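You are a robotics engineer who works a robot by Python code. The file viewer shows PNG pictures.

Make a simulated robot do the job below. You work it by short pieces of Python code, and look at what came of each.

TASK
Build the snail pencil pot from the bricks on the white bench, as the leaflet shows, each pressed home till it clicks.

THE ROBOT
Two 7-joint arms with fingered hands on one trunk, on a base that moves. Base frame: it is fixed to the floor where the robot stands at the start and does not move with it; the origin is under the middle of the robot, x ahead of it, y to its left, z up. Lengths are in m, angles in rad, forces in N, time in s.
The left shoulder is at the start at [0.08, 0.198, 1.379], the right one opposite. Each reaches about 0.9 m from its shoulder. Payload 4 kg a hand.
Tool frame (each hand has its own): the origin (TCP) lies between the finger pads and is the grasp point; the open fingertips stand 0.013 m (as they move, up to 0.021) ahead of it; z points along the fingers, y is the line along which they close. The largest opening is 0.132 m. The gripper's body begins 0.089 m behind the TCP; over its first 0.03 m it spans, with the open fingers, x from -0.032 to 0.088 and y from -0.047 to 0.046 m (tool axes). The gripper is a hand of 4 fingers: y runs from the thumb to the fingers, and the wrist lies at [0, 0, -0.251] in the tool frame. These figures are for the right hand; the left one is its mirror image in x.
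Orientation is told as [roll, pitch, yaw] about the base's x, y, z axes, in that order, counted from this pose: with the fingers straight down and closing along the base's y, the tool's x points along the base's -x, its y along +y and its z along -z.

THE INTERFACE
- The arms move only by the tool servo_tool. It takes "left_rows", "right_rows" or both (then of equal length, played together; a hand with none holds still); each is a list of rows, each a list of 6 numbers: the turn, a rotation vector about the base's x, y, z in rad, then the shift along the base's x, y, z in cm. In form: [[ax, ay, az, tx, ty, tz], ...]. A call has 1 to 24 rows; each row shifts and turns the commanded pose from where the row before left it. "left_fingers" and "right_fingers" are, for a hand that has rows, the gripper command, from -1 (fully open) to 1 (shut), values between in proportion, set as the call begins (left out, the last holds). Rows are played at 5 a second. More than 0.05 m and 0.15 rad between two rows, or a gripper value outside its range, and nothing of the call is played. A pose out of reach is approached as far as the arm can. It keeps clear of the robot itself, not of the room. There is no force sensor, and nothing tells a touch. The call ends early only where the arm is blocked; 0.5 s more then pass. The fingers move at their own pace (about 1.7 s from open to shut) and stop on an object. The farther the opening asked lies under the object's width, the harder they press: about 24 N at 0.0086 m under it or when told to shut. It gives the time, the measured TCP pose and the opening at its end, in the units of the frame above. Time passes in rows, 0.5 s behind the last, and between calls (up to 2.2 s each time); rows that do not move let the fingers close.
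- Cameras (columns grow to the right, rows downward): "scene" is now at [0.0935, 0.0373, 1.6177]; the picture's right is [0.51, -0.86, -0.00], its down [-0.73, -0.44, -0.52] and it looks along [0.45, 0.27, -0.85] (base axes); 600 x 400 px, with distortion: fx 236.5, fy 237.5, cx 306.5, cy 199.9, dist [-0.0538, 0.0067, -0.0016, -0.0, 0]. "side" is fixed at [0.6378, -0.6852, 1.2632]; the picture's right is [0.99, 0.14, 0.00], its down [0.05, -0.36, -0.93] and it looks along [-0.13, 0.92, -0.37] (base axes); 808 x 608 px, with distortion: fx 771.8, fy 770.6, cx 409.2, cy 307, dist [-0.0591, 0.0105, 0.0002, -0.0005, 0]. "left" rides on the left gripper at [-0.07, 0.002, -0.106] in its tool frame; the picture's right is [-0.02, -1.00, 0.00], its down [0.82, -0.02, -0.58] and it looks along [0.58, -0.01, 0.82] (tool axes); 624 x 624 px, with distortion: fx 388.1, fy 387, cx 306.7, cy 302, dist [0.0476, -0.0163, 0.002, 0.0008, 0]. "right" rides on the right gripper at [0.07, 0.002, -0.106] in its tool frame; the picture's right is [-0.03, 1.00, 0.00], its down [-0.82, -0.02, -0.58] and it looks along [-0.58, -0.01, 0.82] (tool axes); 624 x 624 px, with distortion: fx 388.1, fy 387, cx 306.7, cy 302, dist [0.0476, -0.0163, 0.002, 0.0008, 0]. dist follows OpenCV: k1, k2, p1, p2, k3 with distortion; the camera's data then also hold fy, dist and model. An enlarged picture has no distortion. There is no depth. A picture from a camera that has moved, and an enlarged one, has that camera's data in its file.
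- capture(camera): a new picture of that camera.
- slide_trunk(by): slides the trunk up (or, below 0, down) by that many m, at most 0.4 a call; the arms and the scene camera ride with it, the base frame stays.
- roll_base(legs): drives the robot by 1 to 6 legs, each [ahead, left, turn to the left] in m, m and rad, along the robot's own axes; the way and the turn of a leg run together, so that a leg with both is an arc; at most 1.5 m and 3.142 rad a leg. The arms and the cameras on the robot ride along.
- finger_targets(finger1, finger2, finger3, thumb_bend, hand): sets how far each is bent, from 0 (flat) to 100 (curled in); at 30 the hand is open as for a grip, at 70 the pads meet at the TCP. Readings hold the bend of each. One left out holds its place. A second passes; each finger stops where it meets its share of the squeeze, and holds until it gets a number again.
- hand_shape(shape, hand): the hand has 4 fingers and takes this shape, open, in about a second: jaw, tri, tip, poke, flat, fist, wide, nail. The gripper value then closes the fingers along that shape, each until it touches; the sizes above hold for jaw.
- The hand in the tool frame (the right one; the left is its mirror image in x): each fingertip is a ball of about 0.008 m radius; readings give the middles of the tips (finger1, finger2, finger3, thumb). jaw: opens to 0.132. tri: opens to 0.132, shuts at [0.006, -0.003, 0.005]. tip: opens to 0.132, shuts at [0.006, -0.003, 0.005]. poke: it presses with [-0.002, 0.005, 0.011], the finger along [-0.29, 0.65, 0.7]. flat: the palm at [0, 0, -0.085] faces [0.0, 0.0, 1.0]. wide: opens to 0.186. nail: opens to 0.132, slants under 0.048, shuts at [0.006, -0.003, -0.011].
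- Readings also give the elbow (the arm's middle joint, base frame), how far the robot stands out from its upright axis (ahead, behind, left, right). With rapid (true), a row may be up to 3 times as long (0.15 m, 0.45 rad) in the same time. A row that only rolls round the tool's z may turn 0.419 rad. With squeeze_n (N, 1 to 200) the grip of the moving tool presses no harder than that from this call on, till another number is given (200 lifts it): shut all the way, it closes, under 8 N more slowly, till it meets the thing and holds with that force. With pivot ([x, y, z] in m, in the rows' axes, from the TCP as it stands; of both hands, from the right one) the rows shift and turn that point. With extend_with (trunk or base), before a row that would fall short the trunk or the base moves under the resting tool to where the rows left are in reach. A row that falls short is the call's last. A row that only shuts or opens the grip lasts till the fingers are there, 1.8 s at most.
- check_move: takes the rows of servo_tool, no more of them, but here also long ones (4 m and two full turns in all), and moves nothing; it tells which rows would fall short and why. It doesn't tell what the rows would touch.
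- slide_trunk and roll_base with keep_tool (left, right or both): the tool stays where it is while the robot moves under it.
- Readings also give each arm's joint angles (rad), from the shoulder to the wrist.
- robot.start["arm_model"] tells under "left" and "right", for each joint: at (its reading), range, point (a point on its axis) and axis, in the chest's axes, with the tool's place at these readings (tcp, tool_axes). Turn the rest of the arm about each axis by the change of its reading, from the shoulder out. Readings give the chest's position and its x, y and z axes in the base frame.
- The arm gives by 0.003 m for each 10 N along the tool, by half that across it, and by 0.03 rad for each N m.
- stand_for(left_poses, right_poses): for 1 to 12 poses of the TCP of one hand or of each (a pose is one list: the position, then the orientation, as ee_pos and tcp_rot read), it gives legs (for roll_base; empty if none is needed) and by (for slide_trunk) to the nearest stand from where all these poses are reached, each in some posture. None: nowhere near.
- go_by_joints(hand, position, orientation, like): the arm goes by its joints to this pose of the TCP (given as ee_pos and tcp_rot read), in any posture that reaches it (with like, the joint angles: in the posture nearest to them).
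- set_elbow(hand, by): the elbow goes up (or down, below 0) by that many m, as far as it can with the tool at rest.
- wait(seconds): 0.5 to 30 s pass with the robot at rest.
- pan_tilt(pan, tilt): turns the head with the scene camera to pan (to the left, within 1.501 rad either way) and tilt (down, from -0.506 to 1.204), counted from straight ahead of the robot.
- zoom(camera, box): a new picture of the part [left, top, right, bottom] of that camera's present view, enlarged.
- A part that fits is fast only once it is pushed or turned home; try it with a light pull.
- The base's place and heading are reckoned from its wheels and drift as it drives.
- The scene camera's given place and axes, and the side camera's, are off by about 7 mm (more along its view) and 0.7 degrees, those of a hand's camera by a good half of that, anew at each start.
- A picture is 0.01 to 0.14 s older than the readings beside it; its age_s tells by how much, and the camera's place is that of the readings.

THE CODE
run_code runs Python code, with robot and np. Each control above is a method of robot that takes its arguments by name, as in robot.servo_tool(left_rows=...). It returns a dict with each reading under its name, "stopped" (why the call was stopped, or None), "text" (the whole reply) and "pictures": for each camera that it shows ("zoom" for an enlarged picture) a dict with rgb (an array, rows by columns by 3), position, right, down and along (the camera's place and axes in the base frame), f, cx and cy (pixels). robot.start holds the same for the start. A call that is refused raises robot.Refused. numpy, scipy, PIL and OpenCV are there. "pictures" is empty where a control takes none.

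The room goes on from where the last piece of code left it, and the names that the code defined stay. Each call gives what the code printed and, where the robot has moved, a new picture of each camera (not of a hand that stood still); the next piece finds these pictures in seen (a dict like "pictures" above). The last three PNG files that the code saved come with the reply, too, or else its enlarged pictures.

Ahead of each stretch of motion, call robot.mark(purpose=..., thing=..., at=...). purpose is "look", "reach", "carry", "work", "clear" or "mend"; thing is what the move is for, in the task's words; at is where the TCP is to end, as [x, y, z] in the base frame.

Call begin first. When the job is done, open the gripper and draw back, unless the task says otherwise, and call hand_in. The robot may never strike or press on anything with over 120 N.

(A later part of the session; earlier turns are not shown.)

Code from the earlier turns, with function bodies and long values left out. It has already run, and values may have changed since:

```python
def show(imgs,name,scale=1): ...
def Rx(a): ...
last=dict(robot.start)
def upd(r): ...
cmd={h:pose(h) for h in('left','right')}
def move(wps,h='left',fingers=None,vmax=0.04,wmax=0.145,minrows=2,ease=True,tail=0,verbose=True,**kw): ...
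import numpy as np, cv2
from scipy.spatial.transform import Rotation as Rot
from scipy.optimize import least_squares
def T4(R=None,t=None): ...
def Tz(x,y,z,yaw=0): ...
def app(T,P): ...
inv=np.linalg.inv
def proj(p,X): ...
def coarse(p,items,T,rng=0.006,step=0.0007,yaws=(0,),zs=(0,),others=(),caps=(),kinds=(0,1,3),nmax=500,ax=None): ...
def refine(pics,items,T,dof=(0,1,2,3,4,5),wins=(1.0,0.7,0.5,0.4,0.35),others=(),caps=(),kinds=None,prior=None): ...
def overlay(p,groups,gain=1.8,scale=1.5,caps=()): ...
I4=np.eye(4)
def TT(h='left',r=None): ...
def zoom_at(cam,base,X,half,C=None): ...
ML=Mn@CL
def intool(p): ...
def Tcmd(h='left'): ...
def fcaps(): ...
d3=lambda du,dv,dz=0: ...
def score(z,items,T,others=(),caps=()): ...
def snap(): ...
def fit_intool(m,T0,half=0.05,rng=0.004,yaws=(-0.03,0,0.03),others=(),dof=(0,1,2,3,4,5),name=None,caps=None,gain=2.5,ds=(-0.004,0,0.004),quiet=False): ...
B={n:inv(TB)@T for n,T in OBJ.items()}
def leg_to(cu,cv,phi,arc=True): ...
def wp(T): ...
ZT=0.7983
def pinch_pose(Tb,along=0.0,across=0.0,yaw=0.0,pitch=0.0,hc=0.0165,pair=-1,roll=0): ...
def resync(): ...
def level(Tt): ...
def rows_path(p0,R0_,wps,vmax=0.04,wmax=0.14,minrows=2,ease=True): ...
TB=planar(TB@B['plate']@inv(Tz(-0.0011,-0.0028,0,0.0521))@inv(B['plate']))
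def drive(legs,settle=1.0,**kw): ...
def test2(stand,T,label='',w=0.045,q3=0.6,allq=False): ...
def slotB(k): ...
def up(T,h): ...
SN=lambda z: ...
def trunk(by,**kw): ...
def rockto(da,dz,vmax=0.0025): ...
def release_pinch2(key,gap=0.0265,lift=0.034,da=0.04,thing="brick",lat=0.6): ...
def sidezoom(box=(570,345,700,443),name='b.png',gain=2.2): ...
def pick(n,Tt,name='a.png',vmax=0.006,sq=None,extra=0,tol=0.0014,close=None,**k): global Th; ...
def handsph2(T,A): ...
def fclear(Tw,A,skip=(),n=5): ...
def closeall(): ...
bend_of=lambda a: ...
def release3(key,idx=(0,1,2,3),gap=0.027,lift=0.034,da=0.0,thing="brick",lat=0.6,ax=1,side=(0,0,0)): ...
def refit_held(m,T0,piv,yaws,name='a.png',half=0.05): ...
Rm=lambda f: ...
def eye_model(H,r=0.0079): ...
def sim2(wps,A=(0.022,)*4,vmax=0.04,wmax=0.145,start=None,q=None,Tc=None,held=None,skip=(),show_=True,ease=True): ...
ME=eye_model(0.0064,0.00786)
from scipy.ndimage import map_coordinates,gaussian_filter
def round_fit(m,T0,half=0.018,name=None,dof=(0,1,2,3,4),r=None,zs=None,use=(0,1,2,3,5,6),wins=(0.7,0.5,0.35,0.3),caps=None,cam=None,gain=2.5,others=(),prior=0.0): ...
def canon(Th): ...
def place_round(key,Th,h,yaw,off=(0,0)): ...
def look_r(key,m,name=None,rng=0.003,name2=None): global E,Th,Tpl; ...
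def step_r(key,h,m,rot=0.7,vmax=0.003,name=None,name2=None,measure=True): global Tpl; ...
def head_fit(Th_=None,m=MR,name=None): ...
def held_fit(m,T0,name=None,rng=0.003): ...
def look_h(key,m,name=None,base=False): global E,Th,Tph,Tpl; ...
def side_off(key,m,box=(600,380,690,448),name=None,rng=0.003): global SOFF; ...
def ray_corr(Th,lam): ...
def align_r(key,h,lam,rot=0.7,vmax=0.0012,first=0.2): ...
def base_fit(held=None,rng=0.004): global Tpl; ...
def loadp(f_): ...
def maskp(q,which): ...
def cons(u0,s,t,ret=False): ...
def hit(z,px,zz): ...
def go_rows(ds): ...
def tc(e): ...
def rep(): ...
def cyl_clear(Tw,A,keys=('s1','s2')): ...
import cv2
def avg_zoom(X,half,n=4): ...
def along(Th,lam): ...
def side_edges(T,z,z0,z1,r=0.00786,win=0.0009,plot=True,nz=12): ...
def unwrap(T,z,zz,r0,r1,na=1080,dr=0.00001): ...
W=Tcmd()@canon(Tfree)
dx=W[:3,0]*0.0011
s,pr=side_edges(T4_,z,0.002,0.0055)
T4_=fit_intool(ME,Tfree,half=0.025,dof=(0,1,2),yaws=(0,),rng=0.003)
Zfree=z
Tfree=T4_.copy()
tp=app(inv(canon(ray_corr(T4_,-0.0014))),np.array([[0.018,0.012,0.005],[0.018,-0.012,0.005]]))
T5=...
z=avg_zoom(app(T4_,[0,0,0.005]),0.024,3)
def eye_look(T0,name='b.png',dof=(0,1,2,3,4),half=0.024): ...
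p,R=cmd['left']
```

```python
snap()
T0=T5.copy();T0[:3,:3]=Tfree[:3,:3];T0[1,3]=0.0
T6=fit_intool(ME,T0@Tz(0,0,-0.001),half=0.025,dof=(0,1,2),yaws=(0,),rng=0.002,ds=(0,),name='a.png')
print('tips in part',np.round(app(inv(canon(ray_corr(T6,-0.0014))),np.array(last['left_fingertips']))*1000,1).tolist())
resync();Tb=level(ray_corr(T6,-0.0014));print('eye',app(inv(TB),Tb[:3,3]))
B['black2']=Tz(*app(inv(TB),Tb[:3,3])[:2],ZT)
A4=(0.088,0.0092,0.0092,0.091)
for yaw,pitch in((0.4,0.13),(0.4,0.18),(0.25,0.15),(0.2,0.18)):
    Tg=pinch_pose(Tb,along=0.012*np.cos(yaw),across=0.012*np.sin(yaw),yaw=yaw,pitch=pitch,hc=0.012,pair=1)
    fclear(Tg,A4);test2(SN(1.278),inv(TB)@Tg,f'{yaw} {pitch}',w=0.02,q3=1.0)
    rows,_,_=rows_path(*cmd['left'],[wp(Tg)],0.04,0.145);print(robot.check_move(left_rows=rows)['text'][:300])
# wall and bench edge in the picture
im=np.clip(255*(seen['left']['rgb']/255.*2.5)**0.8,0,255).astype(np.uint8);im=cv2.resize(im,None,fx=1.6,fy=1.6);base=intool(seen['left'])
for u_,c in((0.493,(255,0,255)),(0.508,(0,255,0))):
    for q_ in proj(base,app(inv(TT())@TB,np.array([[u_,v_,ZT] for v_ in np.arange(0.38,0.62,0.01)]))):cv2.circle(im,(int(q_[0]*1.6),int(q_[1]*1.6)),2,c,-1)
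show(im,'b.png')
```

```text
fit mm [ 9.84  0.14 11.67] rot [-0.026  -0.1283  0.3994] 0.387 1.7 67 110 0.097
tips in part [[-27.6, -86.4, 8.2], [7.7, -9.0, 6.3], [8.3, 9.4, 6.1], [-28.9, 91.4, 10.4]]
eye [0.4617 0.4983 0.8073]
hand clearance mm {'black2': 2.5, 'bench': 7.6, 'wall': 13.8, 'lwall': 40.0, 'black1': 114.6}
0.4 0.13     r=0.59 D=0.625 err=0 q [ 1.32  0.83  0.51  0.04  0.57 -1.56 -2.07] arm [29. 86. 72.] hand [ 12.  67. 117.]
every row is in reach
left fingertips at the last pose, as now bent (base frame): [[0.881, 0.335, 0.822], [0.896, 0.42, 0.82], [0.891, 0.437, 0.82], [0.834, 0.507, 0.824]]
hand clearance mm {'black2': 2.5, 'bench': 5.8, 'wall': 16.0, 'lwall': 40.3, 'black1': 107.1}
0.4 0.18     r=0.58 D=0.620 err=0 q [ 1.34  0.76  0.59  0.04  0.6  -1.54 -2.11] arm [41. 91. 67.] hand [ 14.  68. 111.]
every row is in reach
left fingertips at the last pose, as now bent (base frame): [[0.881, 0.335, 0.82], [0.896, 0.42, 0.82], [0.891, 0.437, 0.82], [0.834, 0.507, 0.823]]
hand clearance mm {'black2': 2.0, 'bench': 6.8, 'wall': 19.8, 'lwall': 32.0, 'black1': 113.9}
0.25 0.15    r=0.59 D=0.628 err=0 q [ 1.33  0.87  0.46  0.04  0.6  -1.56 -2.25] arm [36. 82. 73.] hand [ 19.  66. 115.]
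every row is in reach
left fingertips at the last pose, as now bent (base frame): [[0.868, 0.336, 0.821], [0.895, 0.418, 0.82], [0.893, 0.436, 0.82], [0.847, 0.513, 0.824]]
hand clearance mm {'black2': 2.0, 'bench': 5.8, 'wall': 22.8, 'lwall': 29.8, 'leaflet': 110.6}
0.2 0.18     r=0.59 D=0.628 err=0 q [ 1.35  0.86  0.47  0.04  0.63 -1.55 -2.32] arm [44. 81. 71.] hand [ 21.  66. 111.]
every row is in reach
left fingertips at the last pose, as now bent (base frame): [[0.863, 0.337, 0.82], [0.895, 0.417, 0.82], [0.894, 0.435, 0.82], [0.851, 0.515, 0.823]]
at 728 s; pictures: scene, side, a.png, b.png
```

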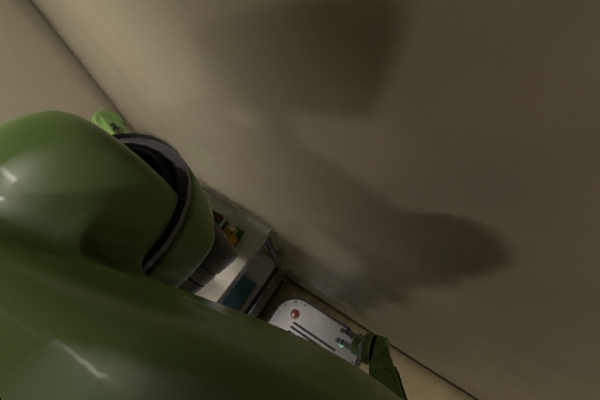

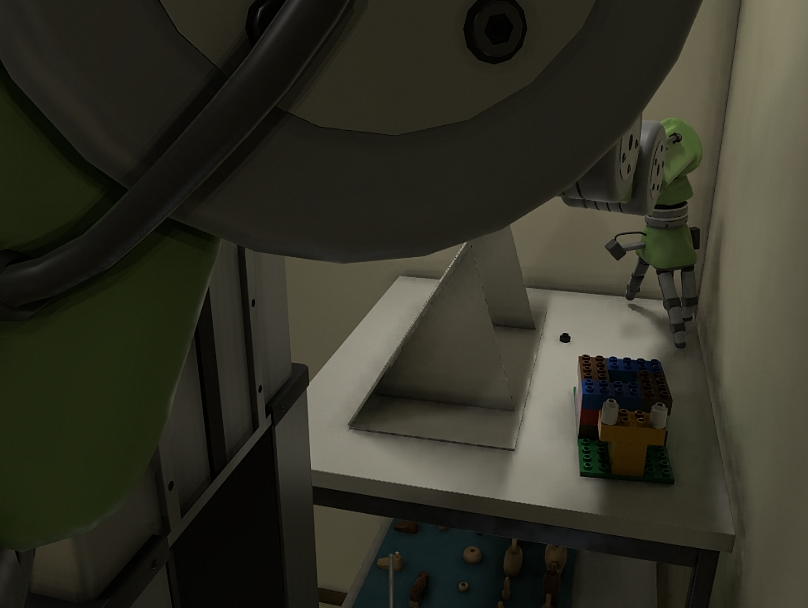

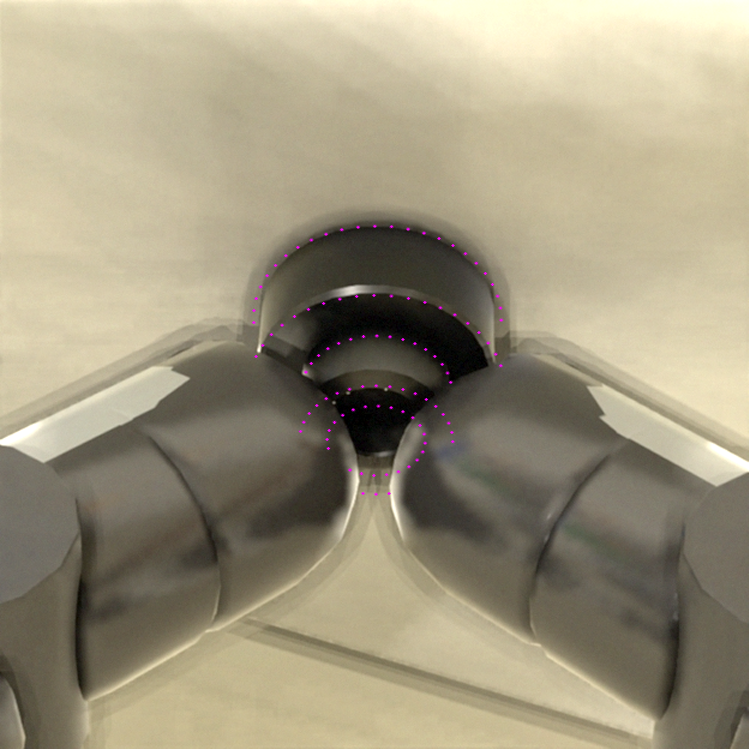

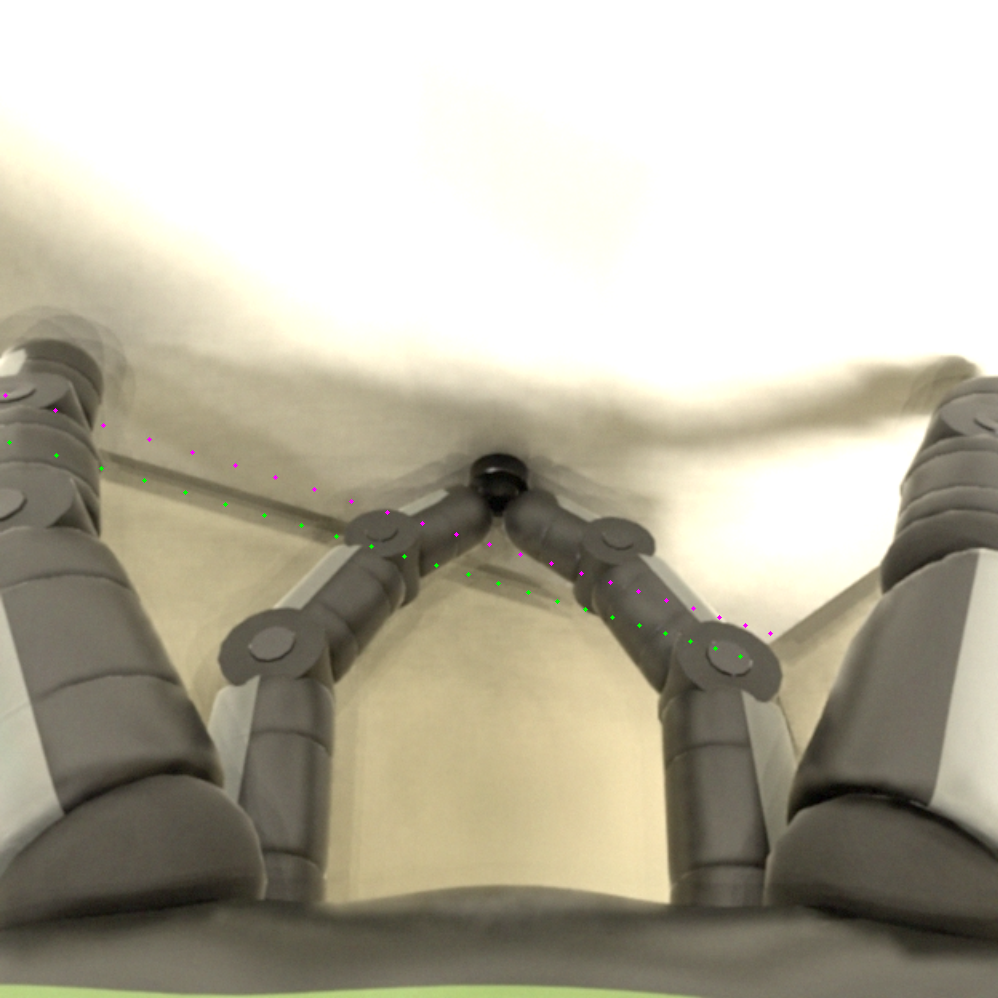

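```python
def eye_xy(T0,zs=(-0.002,-0.001,0,0.001,0.002),half=0.022,name=None,rng=0.004,caps=None):
    """eye with known lean: best of fits at fixed heights (in its own z), judged by the edge score"""
    base=intool(seen['left']);z=intool(zoom_at('left',base,app(T0,[0,0,0.005]),half));caps=fcaps() if caps is None else caps;out=[]
    for dz in zs:
        T1,sc=coarse(z,[(ME,I4)],T0@Tz(0,0,dz),rng=rng,step=0.0004,yaws=(0,),others=(),caps=caps,nmax=300)
        T1,inf=refine(z,[(ME,I4)],T1,others=(),caps=caps,dof=(0,1),wins=(0.8,0.6,0.45,0.35));out.append((score(z,[(ME,I4)],T1,(),caps),dz,T1,inf))
    v,dz,T1,inf=max(out,key=lambda t:t[0]);print('scores',[round(o[0],2) for o in out],'eye mm',np.round(T1[:3,3]*1000,2),inf['n'],inf['tot'],inf['med'])
    if name:show(overlay(z,[([(ME,I4)],T1)],gain=3.2,scale=1.4,caps=caps),name)
    return T1
T0=Tfree.copy();T0[:3,3]=[0.0166,0.0002,0.0222]
T6=eye_xy(T0,zs=(-0.002,-0.001,0,0.001,0.002))
robot.mark(purpose='mend',thing='black round plate (eye)',at=[float(x) for x in cmd['left'][0]+[0,0,0.004]])
p,R=cmd['left'];r=move([(p+[0,0,0.004],None)],vmax=0.002,ease=False,tail=3);print(r['left_fingertips'],r['left_bend'])
snap();T7=eye_xy(T6@Tz(0,0,-0.003),zs=(-0.003,-0.002,-0.001,0,0.001,0.002,0.003),name='a.png')
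```

```text
scores [0.48, 0.63, 0.7, 0.76, 0.68] eye mm [15.38 -0.03 21.03] 59 70 0.081
t 729.1 rows 6 pos [0.8732 0.4236 0.8211] err mm [2.1 0.7 0.5] rot err [ 0.0045  0.0023 -0.0038] open 0.164 q [1.328, 0.75, 0.309, 0.52, 0.668, -1.812, -1.953]
[[-0.0173, 0.0866, -0.0012], [0.0175, 0.0109, 0.007], [0.018, -0.0072, 0.0049], [-0.0185, -0.0918, -0.0038]] [18.0, 68.0, 70.0, 25.0]
scores [0.45, 0.45, 0.44, 0.42, 0.48, 0.51, 0.52] eye mm [10.6   1.99 20.41] 49 103 0.054
at 729 s; pictures: scene, left, side, a.png
```

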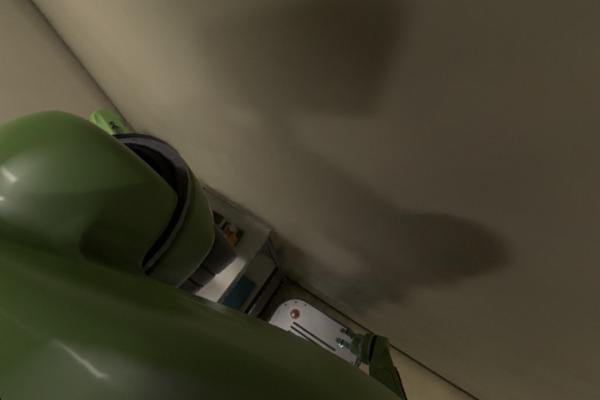

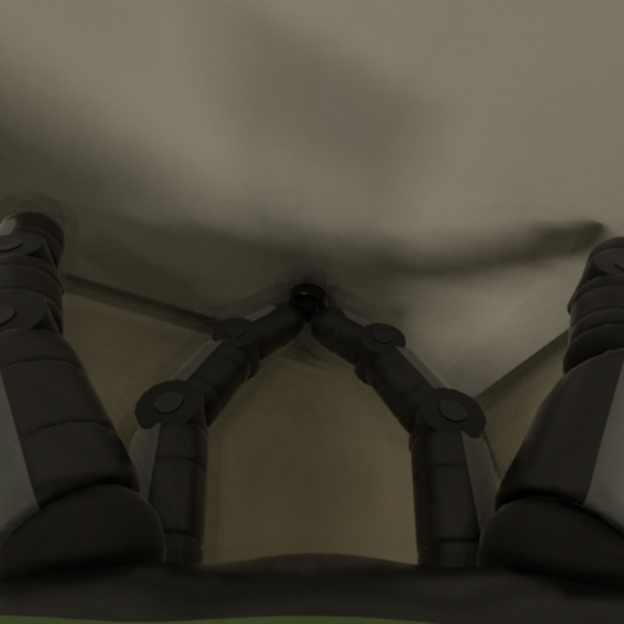

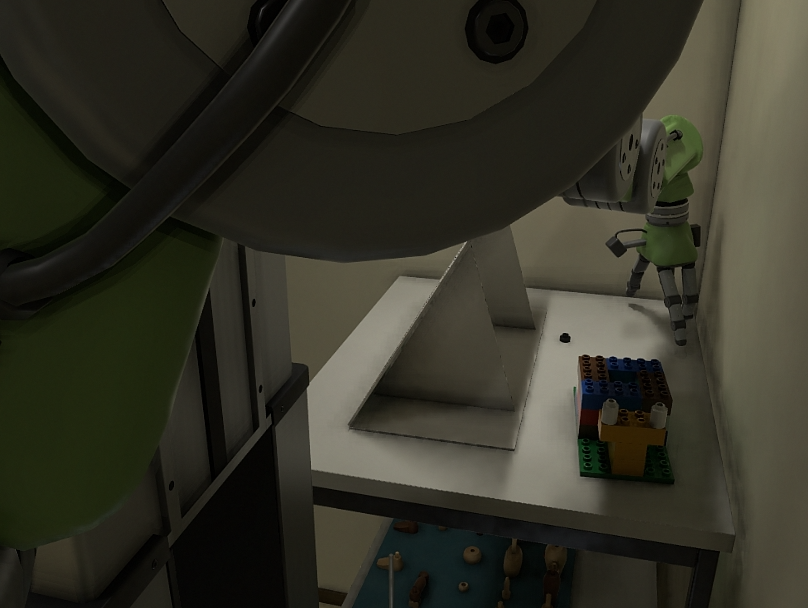

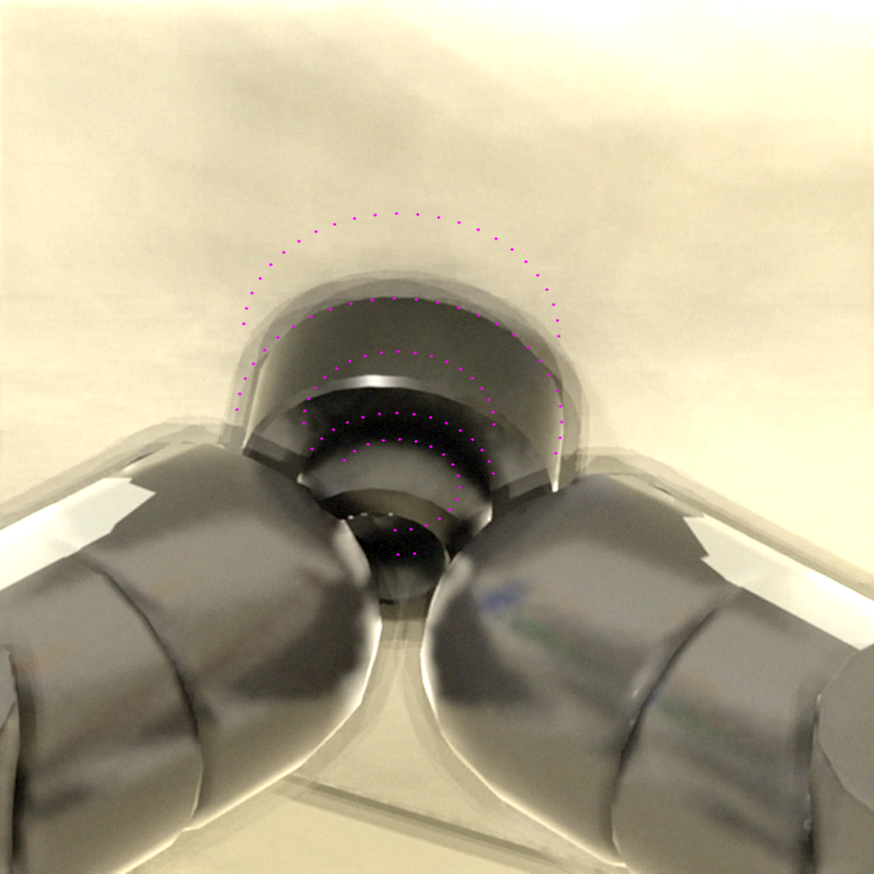

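```python
EG=dict(r=0.00783,c=0.00035,H=0.0064,sh=0.00435,ro=0.00455,ri=0.00297)
def eye_pts(T,C,g=EG):
    c=app(inv(T),C);a0=np.arctan2(c[1],c[0]);out=[];r=g['r'];H=g['H'];ch=g['c'];top=H+g['sh']
    def ring(rr,zz,k,a1,a2,n):
        for a in np.linspace(a0+a1,a0+a2,n):out.append((rr*np.cos(a),rr*np.sin(a),zz,-np.sin(a),np.cos(a),0,k))
    ring(r,ch,0,-1.35,1.35,60);ring(r,H-ch,1,-1.25,1.25,50);ring(r-ch,H,2,-1.3,1.3,50);ring(g['ro'],top,3,-1.2,1.2,30);ring(g['ri'],top,4,-1.3,1.3,26);ring(g['ri'],top,7,np.pi-0.9,np.pi+0.9,14);ring(g['ro']+0.00005,top,8,np.pi-0.6,np.pi+0.6,14)
    b=np.arccos(r/np.hypot(c[0],c[1]))
    for sg in(-1,1):
        for zz in np.linspace(0.0009,H-0.0007,14):out.append((r*np.cos(a0+sg*b),r*np.sin(a0+sg*b),zz,0,0,1,5 if sg<0 else 6))
    o=np.array(out);return o[:,:3],o[:,3:6],o[:,6].astype(int)
def finger_mask(tips=None,rad=0.0084):
    tips=np.array(last['left_fingertips']) if tips is None else tips;out=[]
    for t in tips:
        sg=np.sign(t[1]) if abs(t[1])>1e-3 else 1;a=abs(t[1]);j1=np.array([t[0],sg*(0.042+(a-0.029)*0.72),t[2]-0.0165])
        for s in np.linspace(0,1,7):out.append((t+s*(j1-t),rad+0.0012*s))
        out.append((t+[-0.001,0,0.002],rad))
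    return out
def eye_fit(T0,z=None,dof=(0,1,2,3,4),wins=(0.8,0.5,0.35,0.22,0.18),caps=None,name=None,bias=None,use=(0,1,2,3,4,5,6,7,8),quiet=False,gain=3.5,g=EG,tol=0.003):
    z=z or avg_zoom(app(T0,[0,0,0.005]),0.018,4);caps=finger_mask() if caps is None else caps
    img=gaussian_filter(np.sqrt(z['rgb'].mean(2)+2),1.0);C=np.array(z['position']);T=T0.copy()
    for win in wins:
        P,D,K=eye_pts(T,C,g);W=app(T,P);keep=np.isin(K,use);d=C-W;d/=np.linalg.norm(d,axis=1)[:,None]
        for cc,rr in caps:
            t=((cc-W)*d).sum(1);keep&=np.linalg.norm(W+np.maximum(t,-tol)[:,None]*d-cc,axis=1)>rr
        P,D,K=P[keep],D[keep],K[keep];q=proj(z,app(T,P));t=proj(z,app(T,P+1e-4*D))-q;t/=np.linalg.norm(t,axis=1)[:,None];n=np.c_[-t[:,1],t[:,0]]
        n*=np.sign(((q-proj(z,app(T,P*[0,0,1])))*n).sum(1))[:,None]
        k=z['f']/(np.dot(T[:3,3]-C,z['along']))/1000;s=np.arange(-win*k,win*k+0.01,0.2)
        bb=np.array([0 if bias is None else bias.get(kk,0) for kk in K]);q0=q+(bb*k)[:,None]*n
        gsum=0
        for w in(-3,-1.5,0,1.5,3):
            X=q0[:,None,:]+s[None,:,None]*n[:,None,:]+w*t[:,None,:]
            gsum=gsum+map_coordinates(img,[X[...,1]+0.5*n[:,None,1],X[...,0]+0.5*n[:,None,0]],order=1,mode='nearest')-map_coordinates(img,[X[...,1]-0.5*n[:,None,1],X[...,0]-0.5*n[:,None,0]],order=1,mode='nearest')
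        gsum=gsum/5;sgn=np.select([K==2,K==4,K==7,K==8],[1,1,1,1],0)[:,None]
        gg=np.where(sgn!=0,gsum*sgn,np.abs(gsum))*np.exp(-0.5*(s/(win*k*1.3))**2)[None];j=gg.argmax(1);ok=(gg.max(1)>0.015)&(j>0)&(j<len(s)-1)
        tgt=q0+s[j][:,None]*n-(bb*k)[:,None]*n
        def mk(x):
            y=np.zeros(6);y[list(dof)]=x;return T@Tz(0,0,0.005)@T4(Rot.from_rotvec(y[3:]).as_matrix(),y[:3]/1000)@Tz(0,0,-0.005)
        res=lambda x:(((tgt-proj(z,app(mk(x),P)))*n).sum(1)/k)[ok]
        if dof:o=least_squares(res,np.zeros(len(dof)),loss='soft_l1',f_scale=0.03,x_scale=[1 if i<3 else 0.05 for i in dof]);e=o.fun;T=mk(o.x)
        else:e=res([])
    eb={int(kk):float(np.median(e[K[ok]==kk])) for kk in np.unique(K[ok])}
    if not quiet:print('eye mm',np.round(T[:3,3]*1000,2),'axis',np.round(T[:3,2],3),'n',ok.sum(),'of',len(ok),'med',round(np.median(abs(e)),3),{kk:int(v*1000) for kk,v in eb.items()})
    if name:
        im=cv2.resize(np.clip(255*(np.maximum(z['rgb'],0)/255.*gain)**0.8,0,255).astype(np.uint8),None,fx=1.5,fy=1.5)
        for u_,v_ in proj(z,app(T,P)):cv2.circle(im,(int(round((u_+0.5)*1.5-0.5)),int(round((v_+0.5)*1.5-0.5))),1,(255,0,255),-1)
        show(im,name)
    eye_fit.eb=eb;eye_fit.med=np.median(abs(e));eye_fit.n=ok.sum()
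    return canon(T)
Tf=eye_fit(canon(ray_corr(Tfree,-0.0014)),z=Zfree,dof=(0,1,2),caps=[],name='a.png')
print('raw',Tfree[:3,3]*1000,'lam',(np.linalg.norm(Tf[:3,3]-ML[:3,3])-np.linalg.norm(Tfree[:3,3]-ML[:3,3]))*1000)
Tf2=eye_fit(Tf,z=Zfree,caps=[])
```

```text
eye mm [16.67  0.34 19.01] axis [ 0.13  -0.    -0.992] n 260 of 272 med 0.065 {0: 77, 1: -98, 2: -112, 3: 72, 4: 7, 5: 6, 6: 119, 7: -4, 8: -8}
raw [16.6027  0.3429 18.9823] lam 0.059811862248349
eye mm [15.64  0.44 18.18] axis [ 0.182 -0.01  -0.983] n 248 of 272 med 0.044 {0: 40, 1: -48, 2: -29, 3: 72, 4: 118, 5: -12, 6: 15, 7: -1, 8: 51}
at 729 s; pictures: a.png
```

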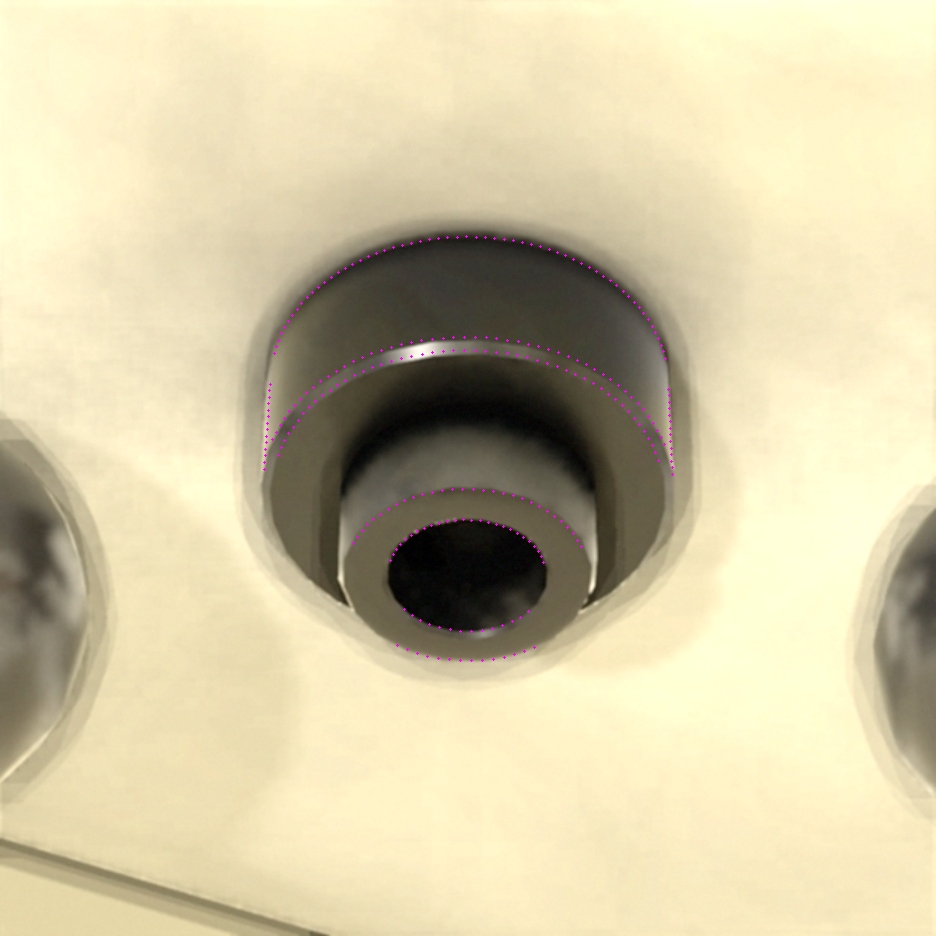

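```python
Tf0=canon(Tfree);LAM=-0.0014
# keep the image centre of the eye's middle while shifting along the view
cen=app(Tf0,[0,0,0.006]);ray=cen-ML[:3,3];ray/=np.linalg.norm(ray);Tf0[:3,3]+=LAM*ray;Tf0[1,3]+=0.00003
eye_fit(Tf0,z=Zfree,dof=(),caps=[],wins=(0.25,));EB=dict(eye_fit.eb);m56=(EB[5]+EB[6])/2;EB[5]=EB[6]=m56
eye_fit(Tf0,z=Zfree,caps=[],bias=EB,wins=(0.3,0.2,0.18))
snap();z=avg_zoom(app(T6,[0,0.001,0.004]),0.018,6);Zh=z
best=None
for dy in(0.0015,0.0025):
  for dx in(-0.0008,0,0.0008):
    for rx in(0.12,-0.12):
        T0=canon(ray_corr(T6,LAM));T0[:3,3]+=[dx,dy,0];T0=T0@Tz(0,0,0.005)@T4(Rx(rx),[0,0,0])@Tz(0,0,-0.005)
        T1=eye_fit(T0,z=z,bias=EB,quiet=True);sc=eye_fit.n/(0.03+eye_fit.med)
        if best is None or sc>best[0]:best=(sc,T1)
Th=eye_fit(best[1],z=z,bias=EB,wins=(0.3,0.2,0.18),name='a.png')
print('tips in part',np.round(app(inv(Th),np.array(last['left_fingertips'][1:3]))*1000,1).tolist(),'bottom z',(TT()@Th)[2,3],'axis world',(Tcmd()@Th)[:3,2])
```

```text
eye mm [15.77  0.4  17.86] axis [ 0.13  -0.    -0.992] n 250 of 272 med 0.07 {0: 66, 1: -197, 2: -214, 3: 25, 4: -38, 5: -38, 6: 25, 7: -15, 8: -33}
eye mm [15.7   0.44 17.82] axis [ 0.134 -0.008 -0.991] n 265 of 272 med 0.018 {0: -3, 1: -15, 2: -4, 3: 19, 4: 25, 5: -14, 6: 18, 7: -3, 8: 7}
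eye mm [14.96  1.44 19.95] axis [ 0.107  0.096 -0.99 ] n 150 of 156 med 0.027 {0: -5, 1: -3, 2: 6, 3: -14, 4: 55, 6: 15, 7: 18}
tips in part [[1.1, -8.2, 14.0], [1.5, 10.0, 14.4]] bottom z 0.803234559985797 axis world [ 0.0038 -0.0984  0.9951]
at 729 s; pictures: a.png
```

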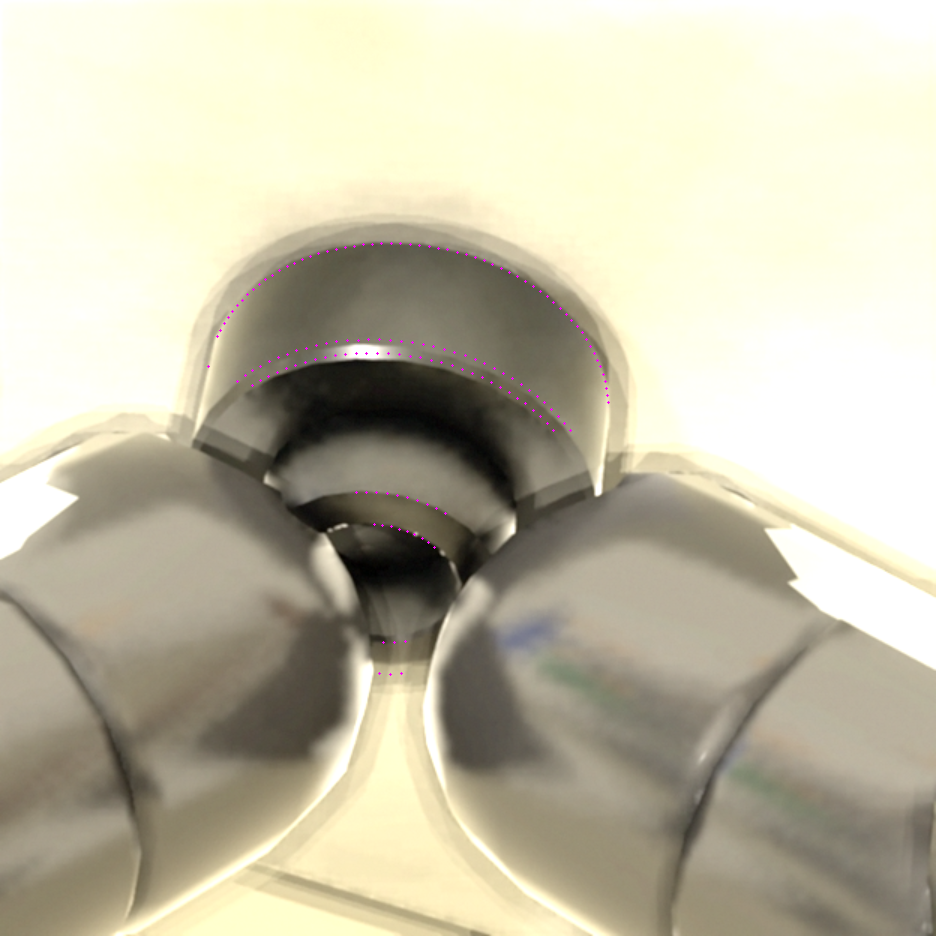

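```python
if 'black2' in B:del B['black2']
Th1=Th.copy();resync();p,R=cmd['left']
A4=(0.088,0.010,0.008,0.092)
W=[(p+d3(-0.05,-0.095,0.002),None)]
sim2(W,A=A4,vmax=0.02,held=Th)
robot.mark(purpose='carry',thing='black round plate (eye)',at=[float(x) for x in (TB@slotB('e2'))[:3,3]+[0,0,0.02]])
r=move(W,vmax=0.02,tail=2);print(r['left_fingertips'],r['left_bend'])
snap();Th=eye_fit(Th,bias=EB,name='a.png');print('change mm',np.round((inv(Th1)@Th)[:3,3]*1000,2),np.round((inv(Th1)@Th)[:3,2],3),'bottom z',(TT()@Th)[2,3])
```

```text
0 [0.451 0.491 0.821] q [ 1.33  0.74  0.32  0.53 -1.82 -1.95] e0 arm w/l 34 56 hand w/l 18 112 black1 111 part gap 173 z 0.803 
1 [0.446 0.482 0.821] q [ 1.34  0.66  0.39  0.58 -1.87 -1.93] e0 arm w/l 39 49 hand w/l 23 106 black1 107 part gap 165 z 0.803 
2 [0.439 0.467 0.821] q [ 1.35  0.55  0.47  0.65 -1.94 -1.9 ] e0 arm w/l 46 41 hand w/l 31 97 black1 102 part gap 152 z 0.803 
3 [0.431 0.452 0.822] q [ 1.35  0.45  0.55  0.71 -2.   -1.87] e0 arm w/l 54 34 hand w/l 39 91 plate 94 part gap 139 z 0.804 
4 [0.423 0.437 0.822] q [ 1.36  0.35  0.62  0.77 -2.05 -1.85] e0 arm w/l 62 31 hand w/l 46 86 plate 78 part gap 127 z 0.804 
5 [0.415 0.422 0.822] q [ 1.37  0.27  0.67  0.83 -2.1  -1.83] e0 arm w/l 70 29 hand w/l 54 84 plate 63 part gap 117 z 0.804 
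6 [0.41  0.412 0.822] q [ 1.38  0.21  0.71  0.87 -2.13 -1.81] e0 arm w/l 75 28 hand w/l 60 84 plate 52 part gap 111 z 0.805 
7 [0.406 0.405 0.823] q [ 1.38  0.17  0.73  0.89 -2.14 -1.81] e0 arm w/l 79 28 hand w/l 63 85 plate 46 part gap 107 z 0.805 
8 [0.404 0.401 0.823] q [ 1.39  0.15  0.75  0.9  -2.15 -1.8 ] e0 arm w/l 81 28 hand w/l 65 86 plate 42 part gap 105 z 0.805 
9 [0.403 0.4   0.823] q [ 1.39  0.15  0.75  0.91 -2.16 -1.8 ] e0 arm w/l 82 29 hand w/l 66 86 plate 41 part gap 105 z 0.805 
t 731.6 rows 12 pos [0.8115 0.3354 0.8229] err mm [ 1.1 -0.3  0.3] rot err [ 0.0045  0.0023 -0.0038] open 0.164 q [1.384, 0.136, 0.768, 0.904, 0.853, -2.15, -1.806]
[[-0.0173, 0.0866, -0.0012], [0.0175, 0.0109, 0.007], [0.018, -0.0072, 0.0049], [-0.0185, -0.0918, -0.0038]] [18.0, 68.0, 70.0, 25.0]
eye mm [15.92  1.48 21.87] axis [ 0.132  0.098 -0.986] n 148 of 159 med 0.033 {0: -29, 1: 22, 2: 11, 3: -35, 4: -11, 6: 37, 7: -20, 8: -33}
change mm [ 1.16 -0.23 -1.8 ] [ 0.025 -0.002  1.   ] bottom z 0.8032515881955572
at 732 s; pictures: scene, left, side, a.png
```

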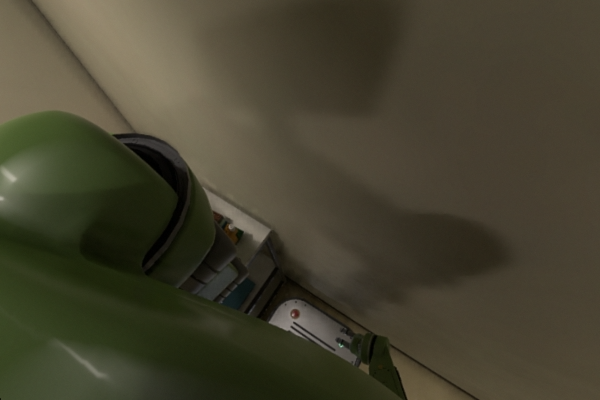

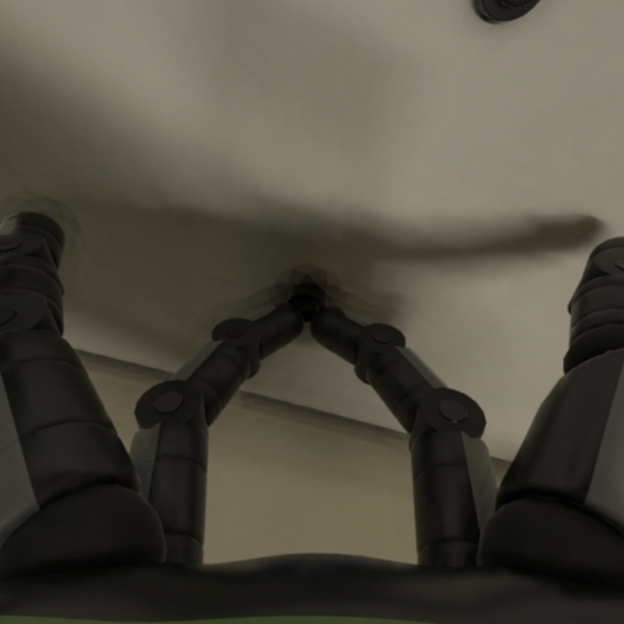

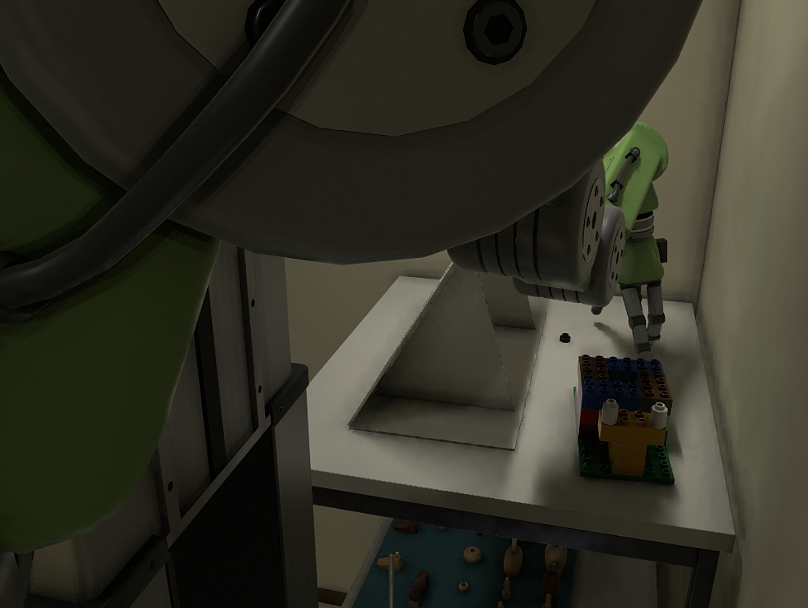

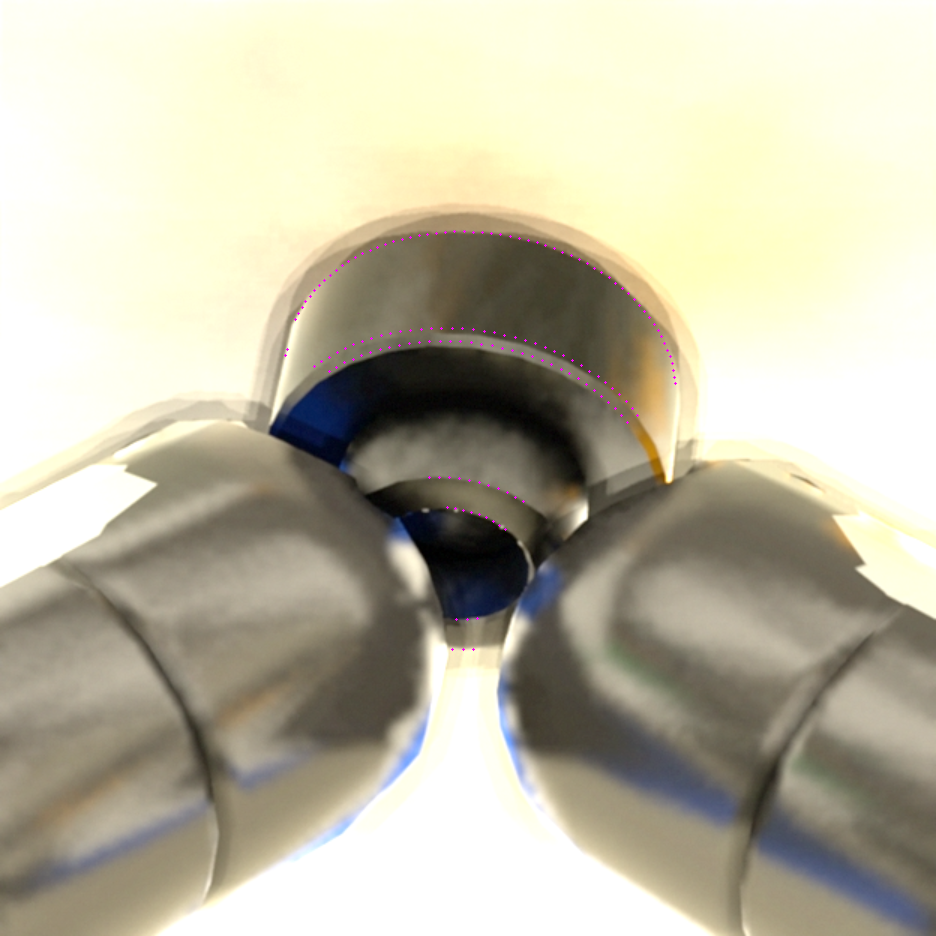

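```python
XZ=app(T6,[0,0.001,0.004])
z=avg_zoom(XZ,0.018,6)
def gimg(z):
    g=gaussian_filter(np.sqrt(z['rgb'].mean(2)+2),1.0);gy,gx=np.gradient(g);return np.hypot(gx,gy)
def cmpz(z0,z1,name='a.png',box=(80,120,480,520)):
    a,b=gimg(z0),gimg(z1);im=np.stack([a,b,b],-1)[box[1]:box[3],box[0]:box[2]];im=np.clip(im/0.16,0,1)**0.8*255;show(cv2.resize(im.astype(np.uint8),None,fx=2.4,fy=2.4),name)
cmpz(Zh,z);Zh2=z
show(np.hstack([np.clip(255*(q['rgb']/255.*3)**0.8,0,255).astype(np.uint8) for q in(Zh,z)]),'b.png')
```

```text
at 732 s; pictures: a.png, b.png
```

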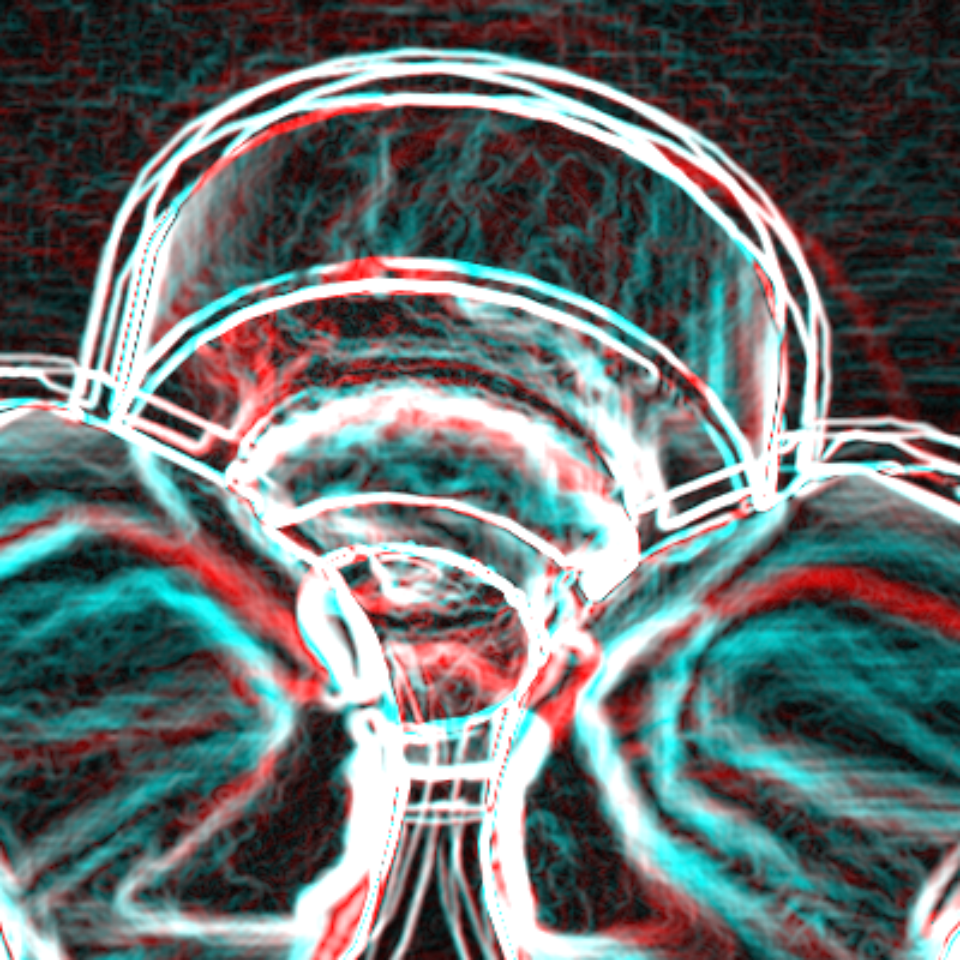

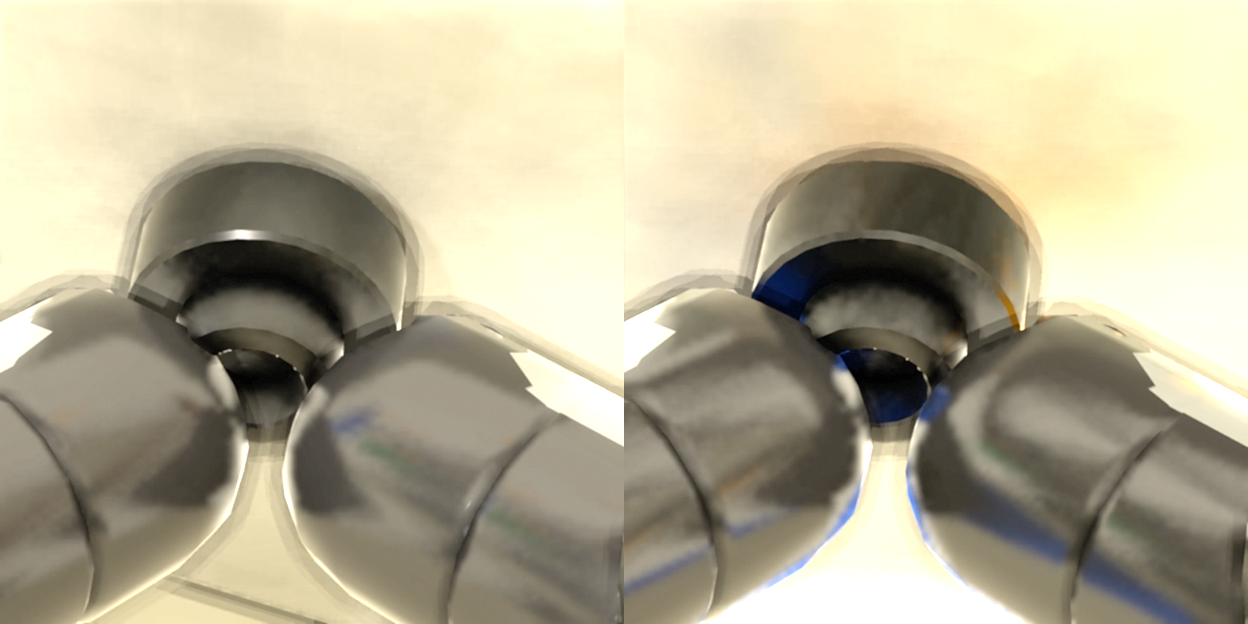

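```python
robot.mark(purpose='carry',thing='black round plate (eye)',at=[float(x) for x in (TB@slotB('e2'))[:3,3]+[0,0,0.02]])
Rk=cmd['left'][1];r=trunk(1.417-last['chest position'][2]);cmd['left']=(cmd['left'][0],Rk)
print(last['left_fingertips'],last['left_joint angles'],'bottom z',(TT()@Th)[2,3])
z=avg_zoom(XZ,0.018,3);Tx=eye_fit(Th,z=z,bias=EB,dof=(0,1),wins=(0.5,0.3,0.2))
if not r['stopped'] and np.linalg.norm(Tx[:3,3]-Th[:3,3])<0.0003 and (TT()@Th)[2,3]>0.91:
    r=drive([leg_to(0.218,-0.425,0.0194)],settle=0.5)
    print(last['left_fingertips'])
z=avg_zoom(XZ,0.018,4);cmpz(Zh2,z)
```

```text
trunk 733.9 None [0.5345, -0.3196, 1.4152] [0.8096, 0.3359, 0.9626]
[[-0.0173, 0.0866, -0.0012], [0.0175, 0.0109, 0.007], [0.018, -0.0072, 0.0049], [-0.0185, -0.0918, -0.0038]] [1.386, 0.14, 0.754, 0.922, 0.862, -2.164, -1.799] bottom z 0.9429515881955572
eye mm [15.94  1.44 21.87] axis [ 0.132  0.098 -0.986] n 158 of 159 med 0.035 {0: -35, 1: 23, 2: 35, 3: -23, 4: 0, 6: -10, 7: -57, 8: -68}
t 736.4 None stand [ 0.22   -0.422   0.0204] hand [0.405  0.2674 0.9623] [1.384, 0.138, 0.756, 0.923, 0.862, -2.166, -1.798]
[[-0.0173, 0.0866, -0.0012], [0.0175, 0.0109, 0.007], [0.018, -0.0072, 0.0049], [-0.0185, -0.0918, -0.0038]]
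at 736 s; pictures: scene, right, left, side, a.png
```

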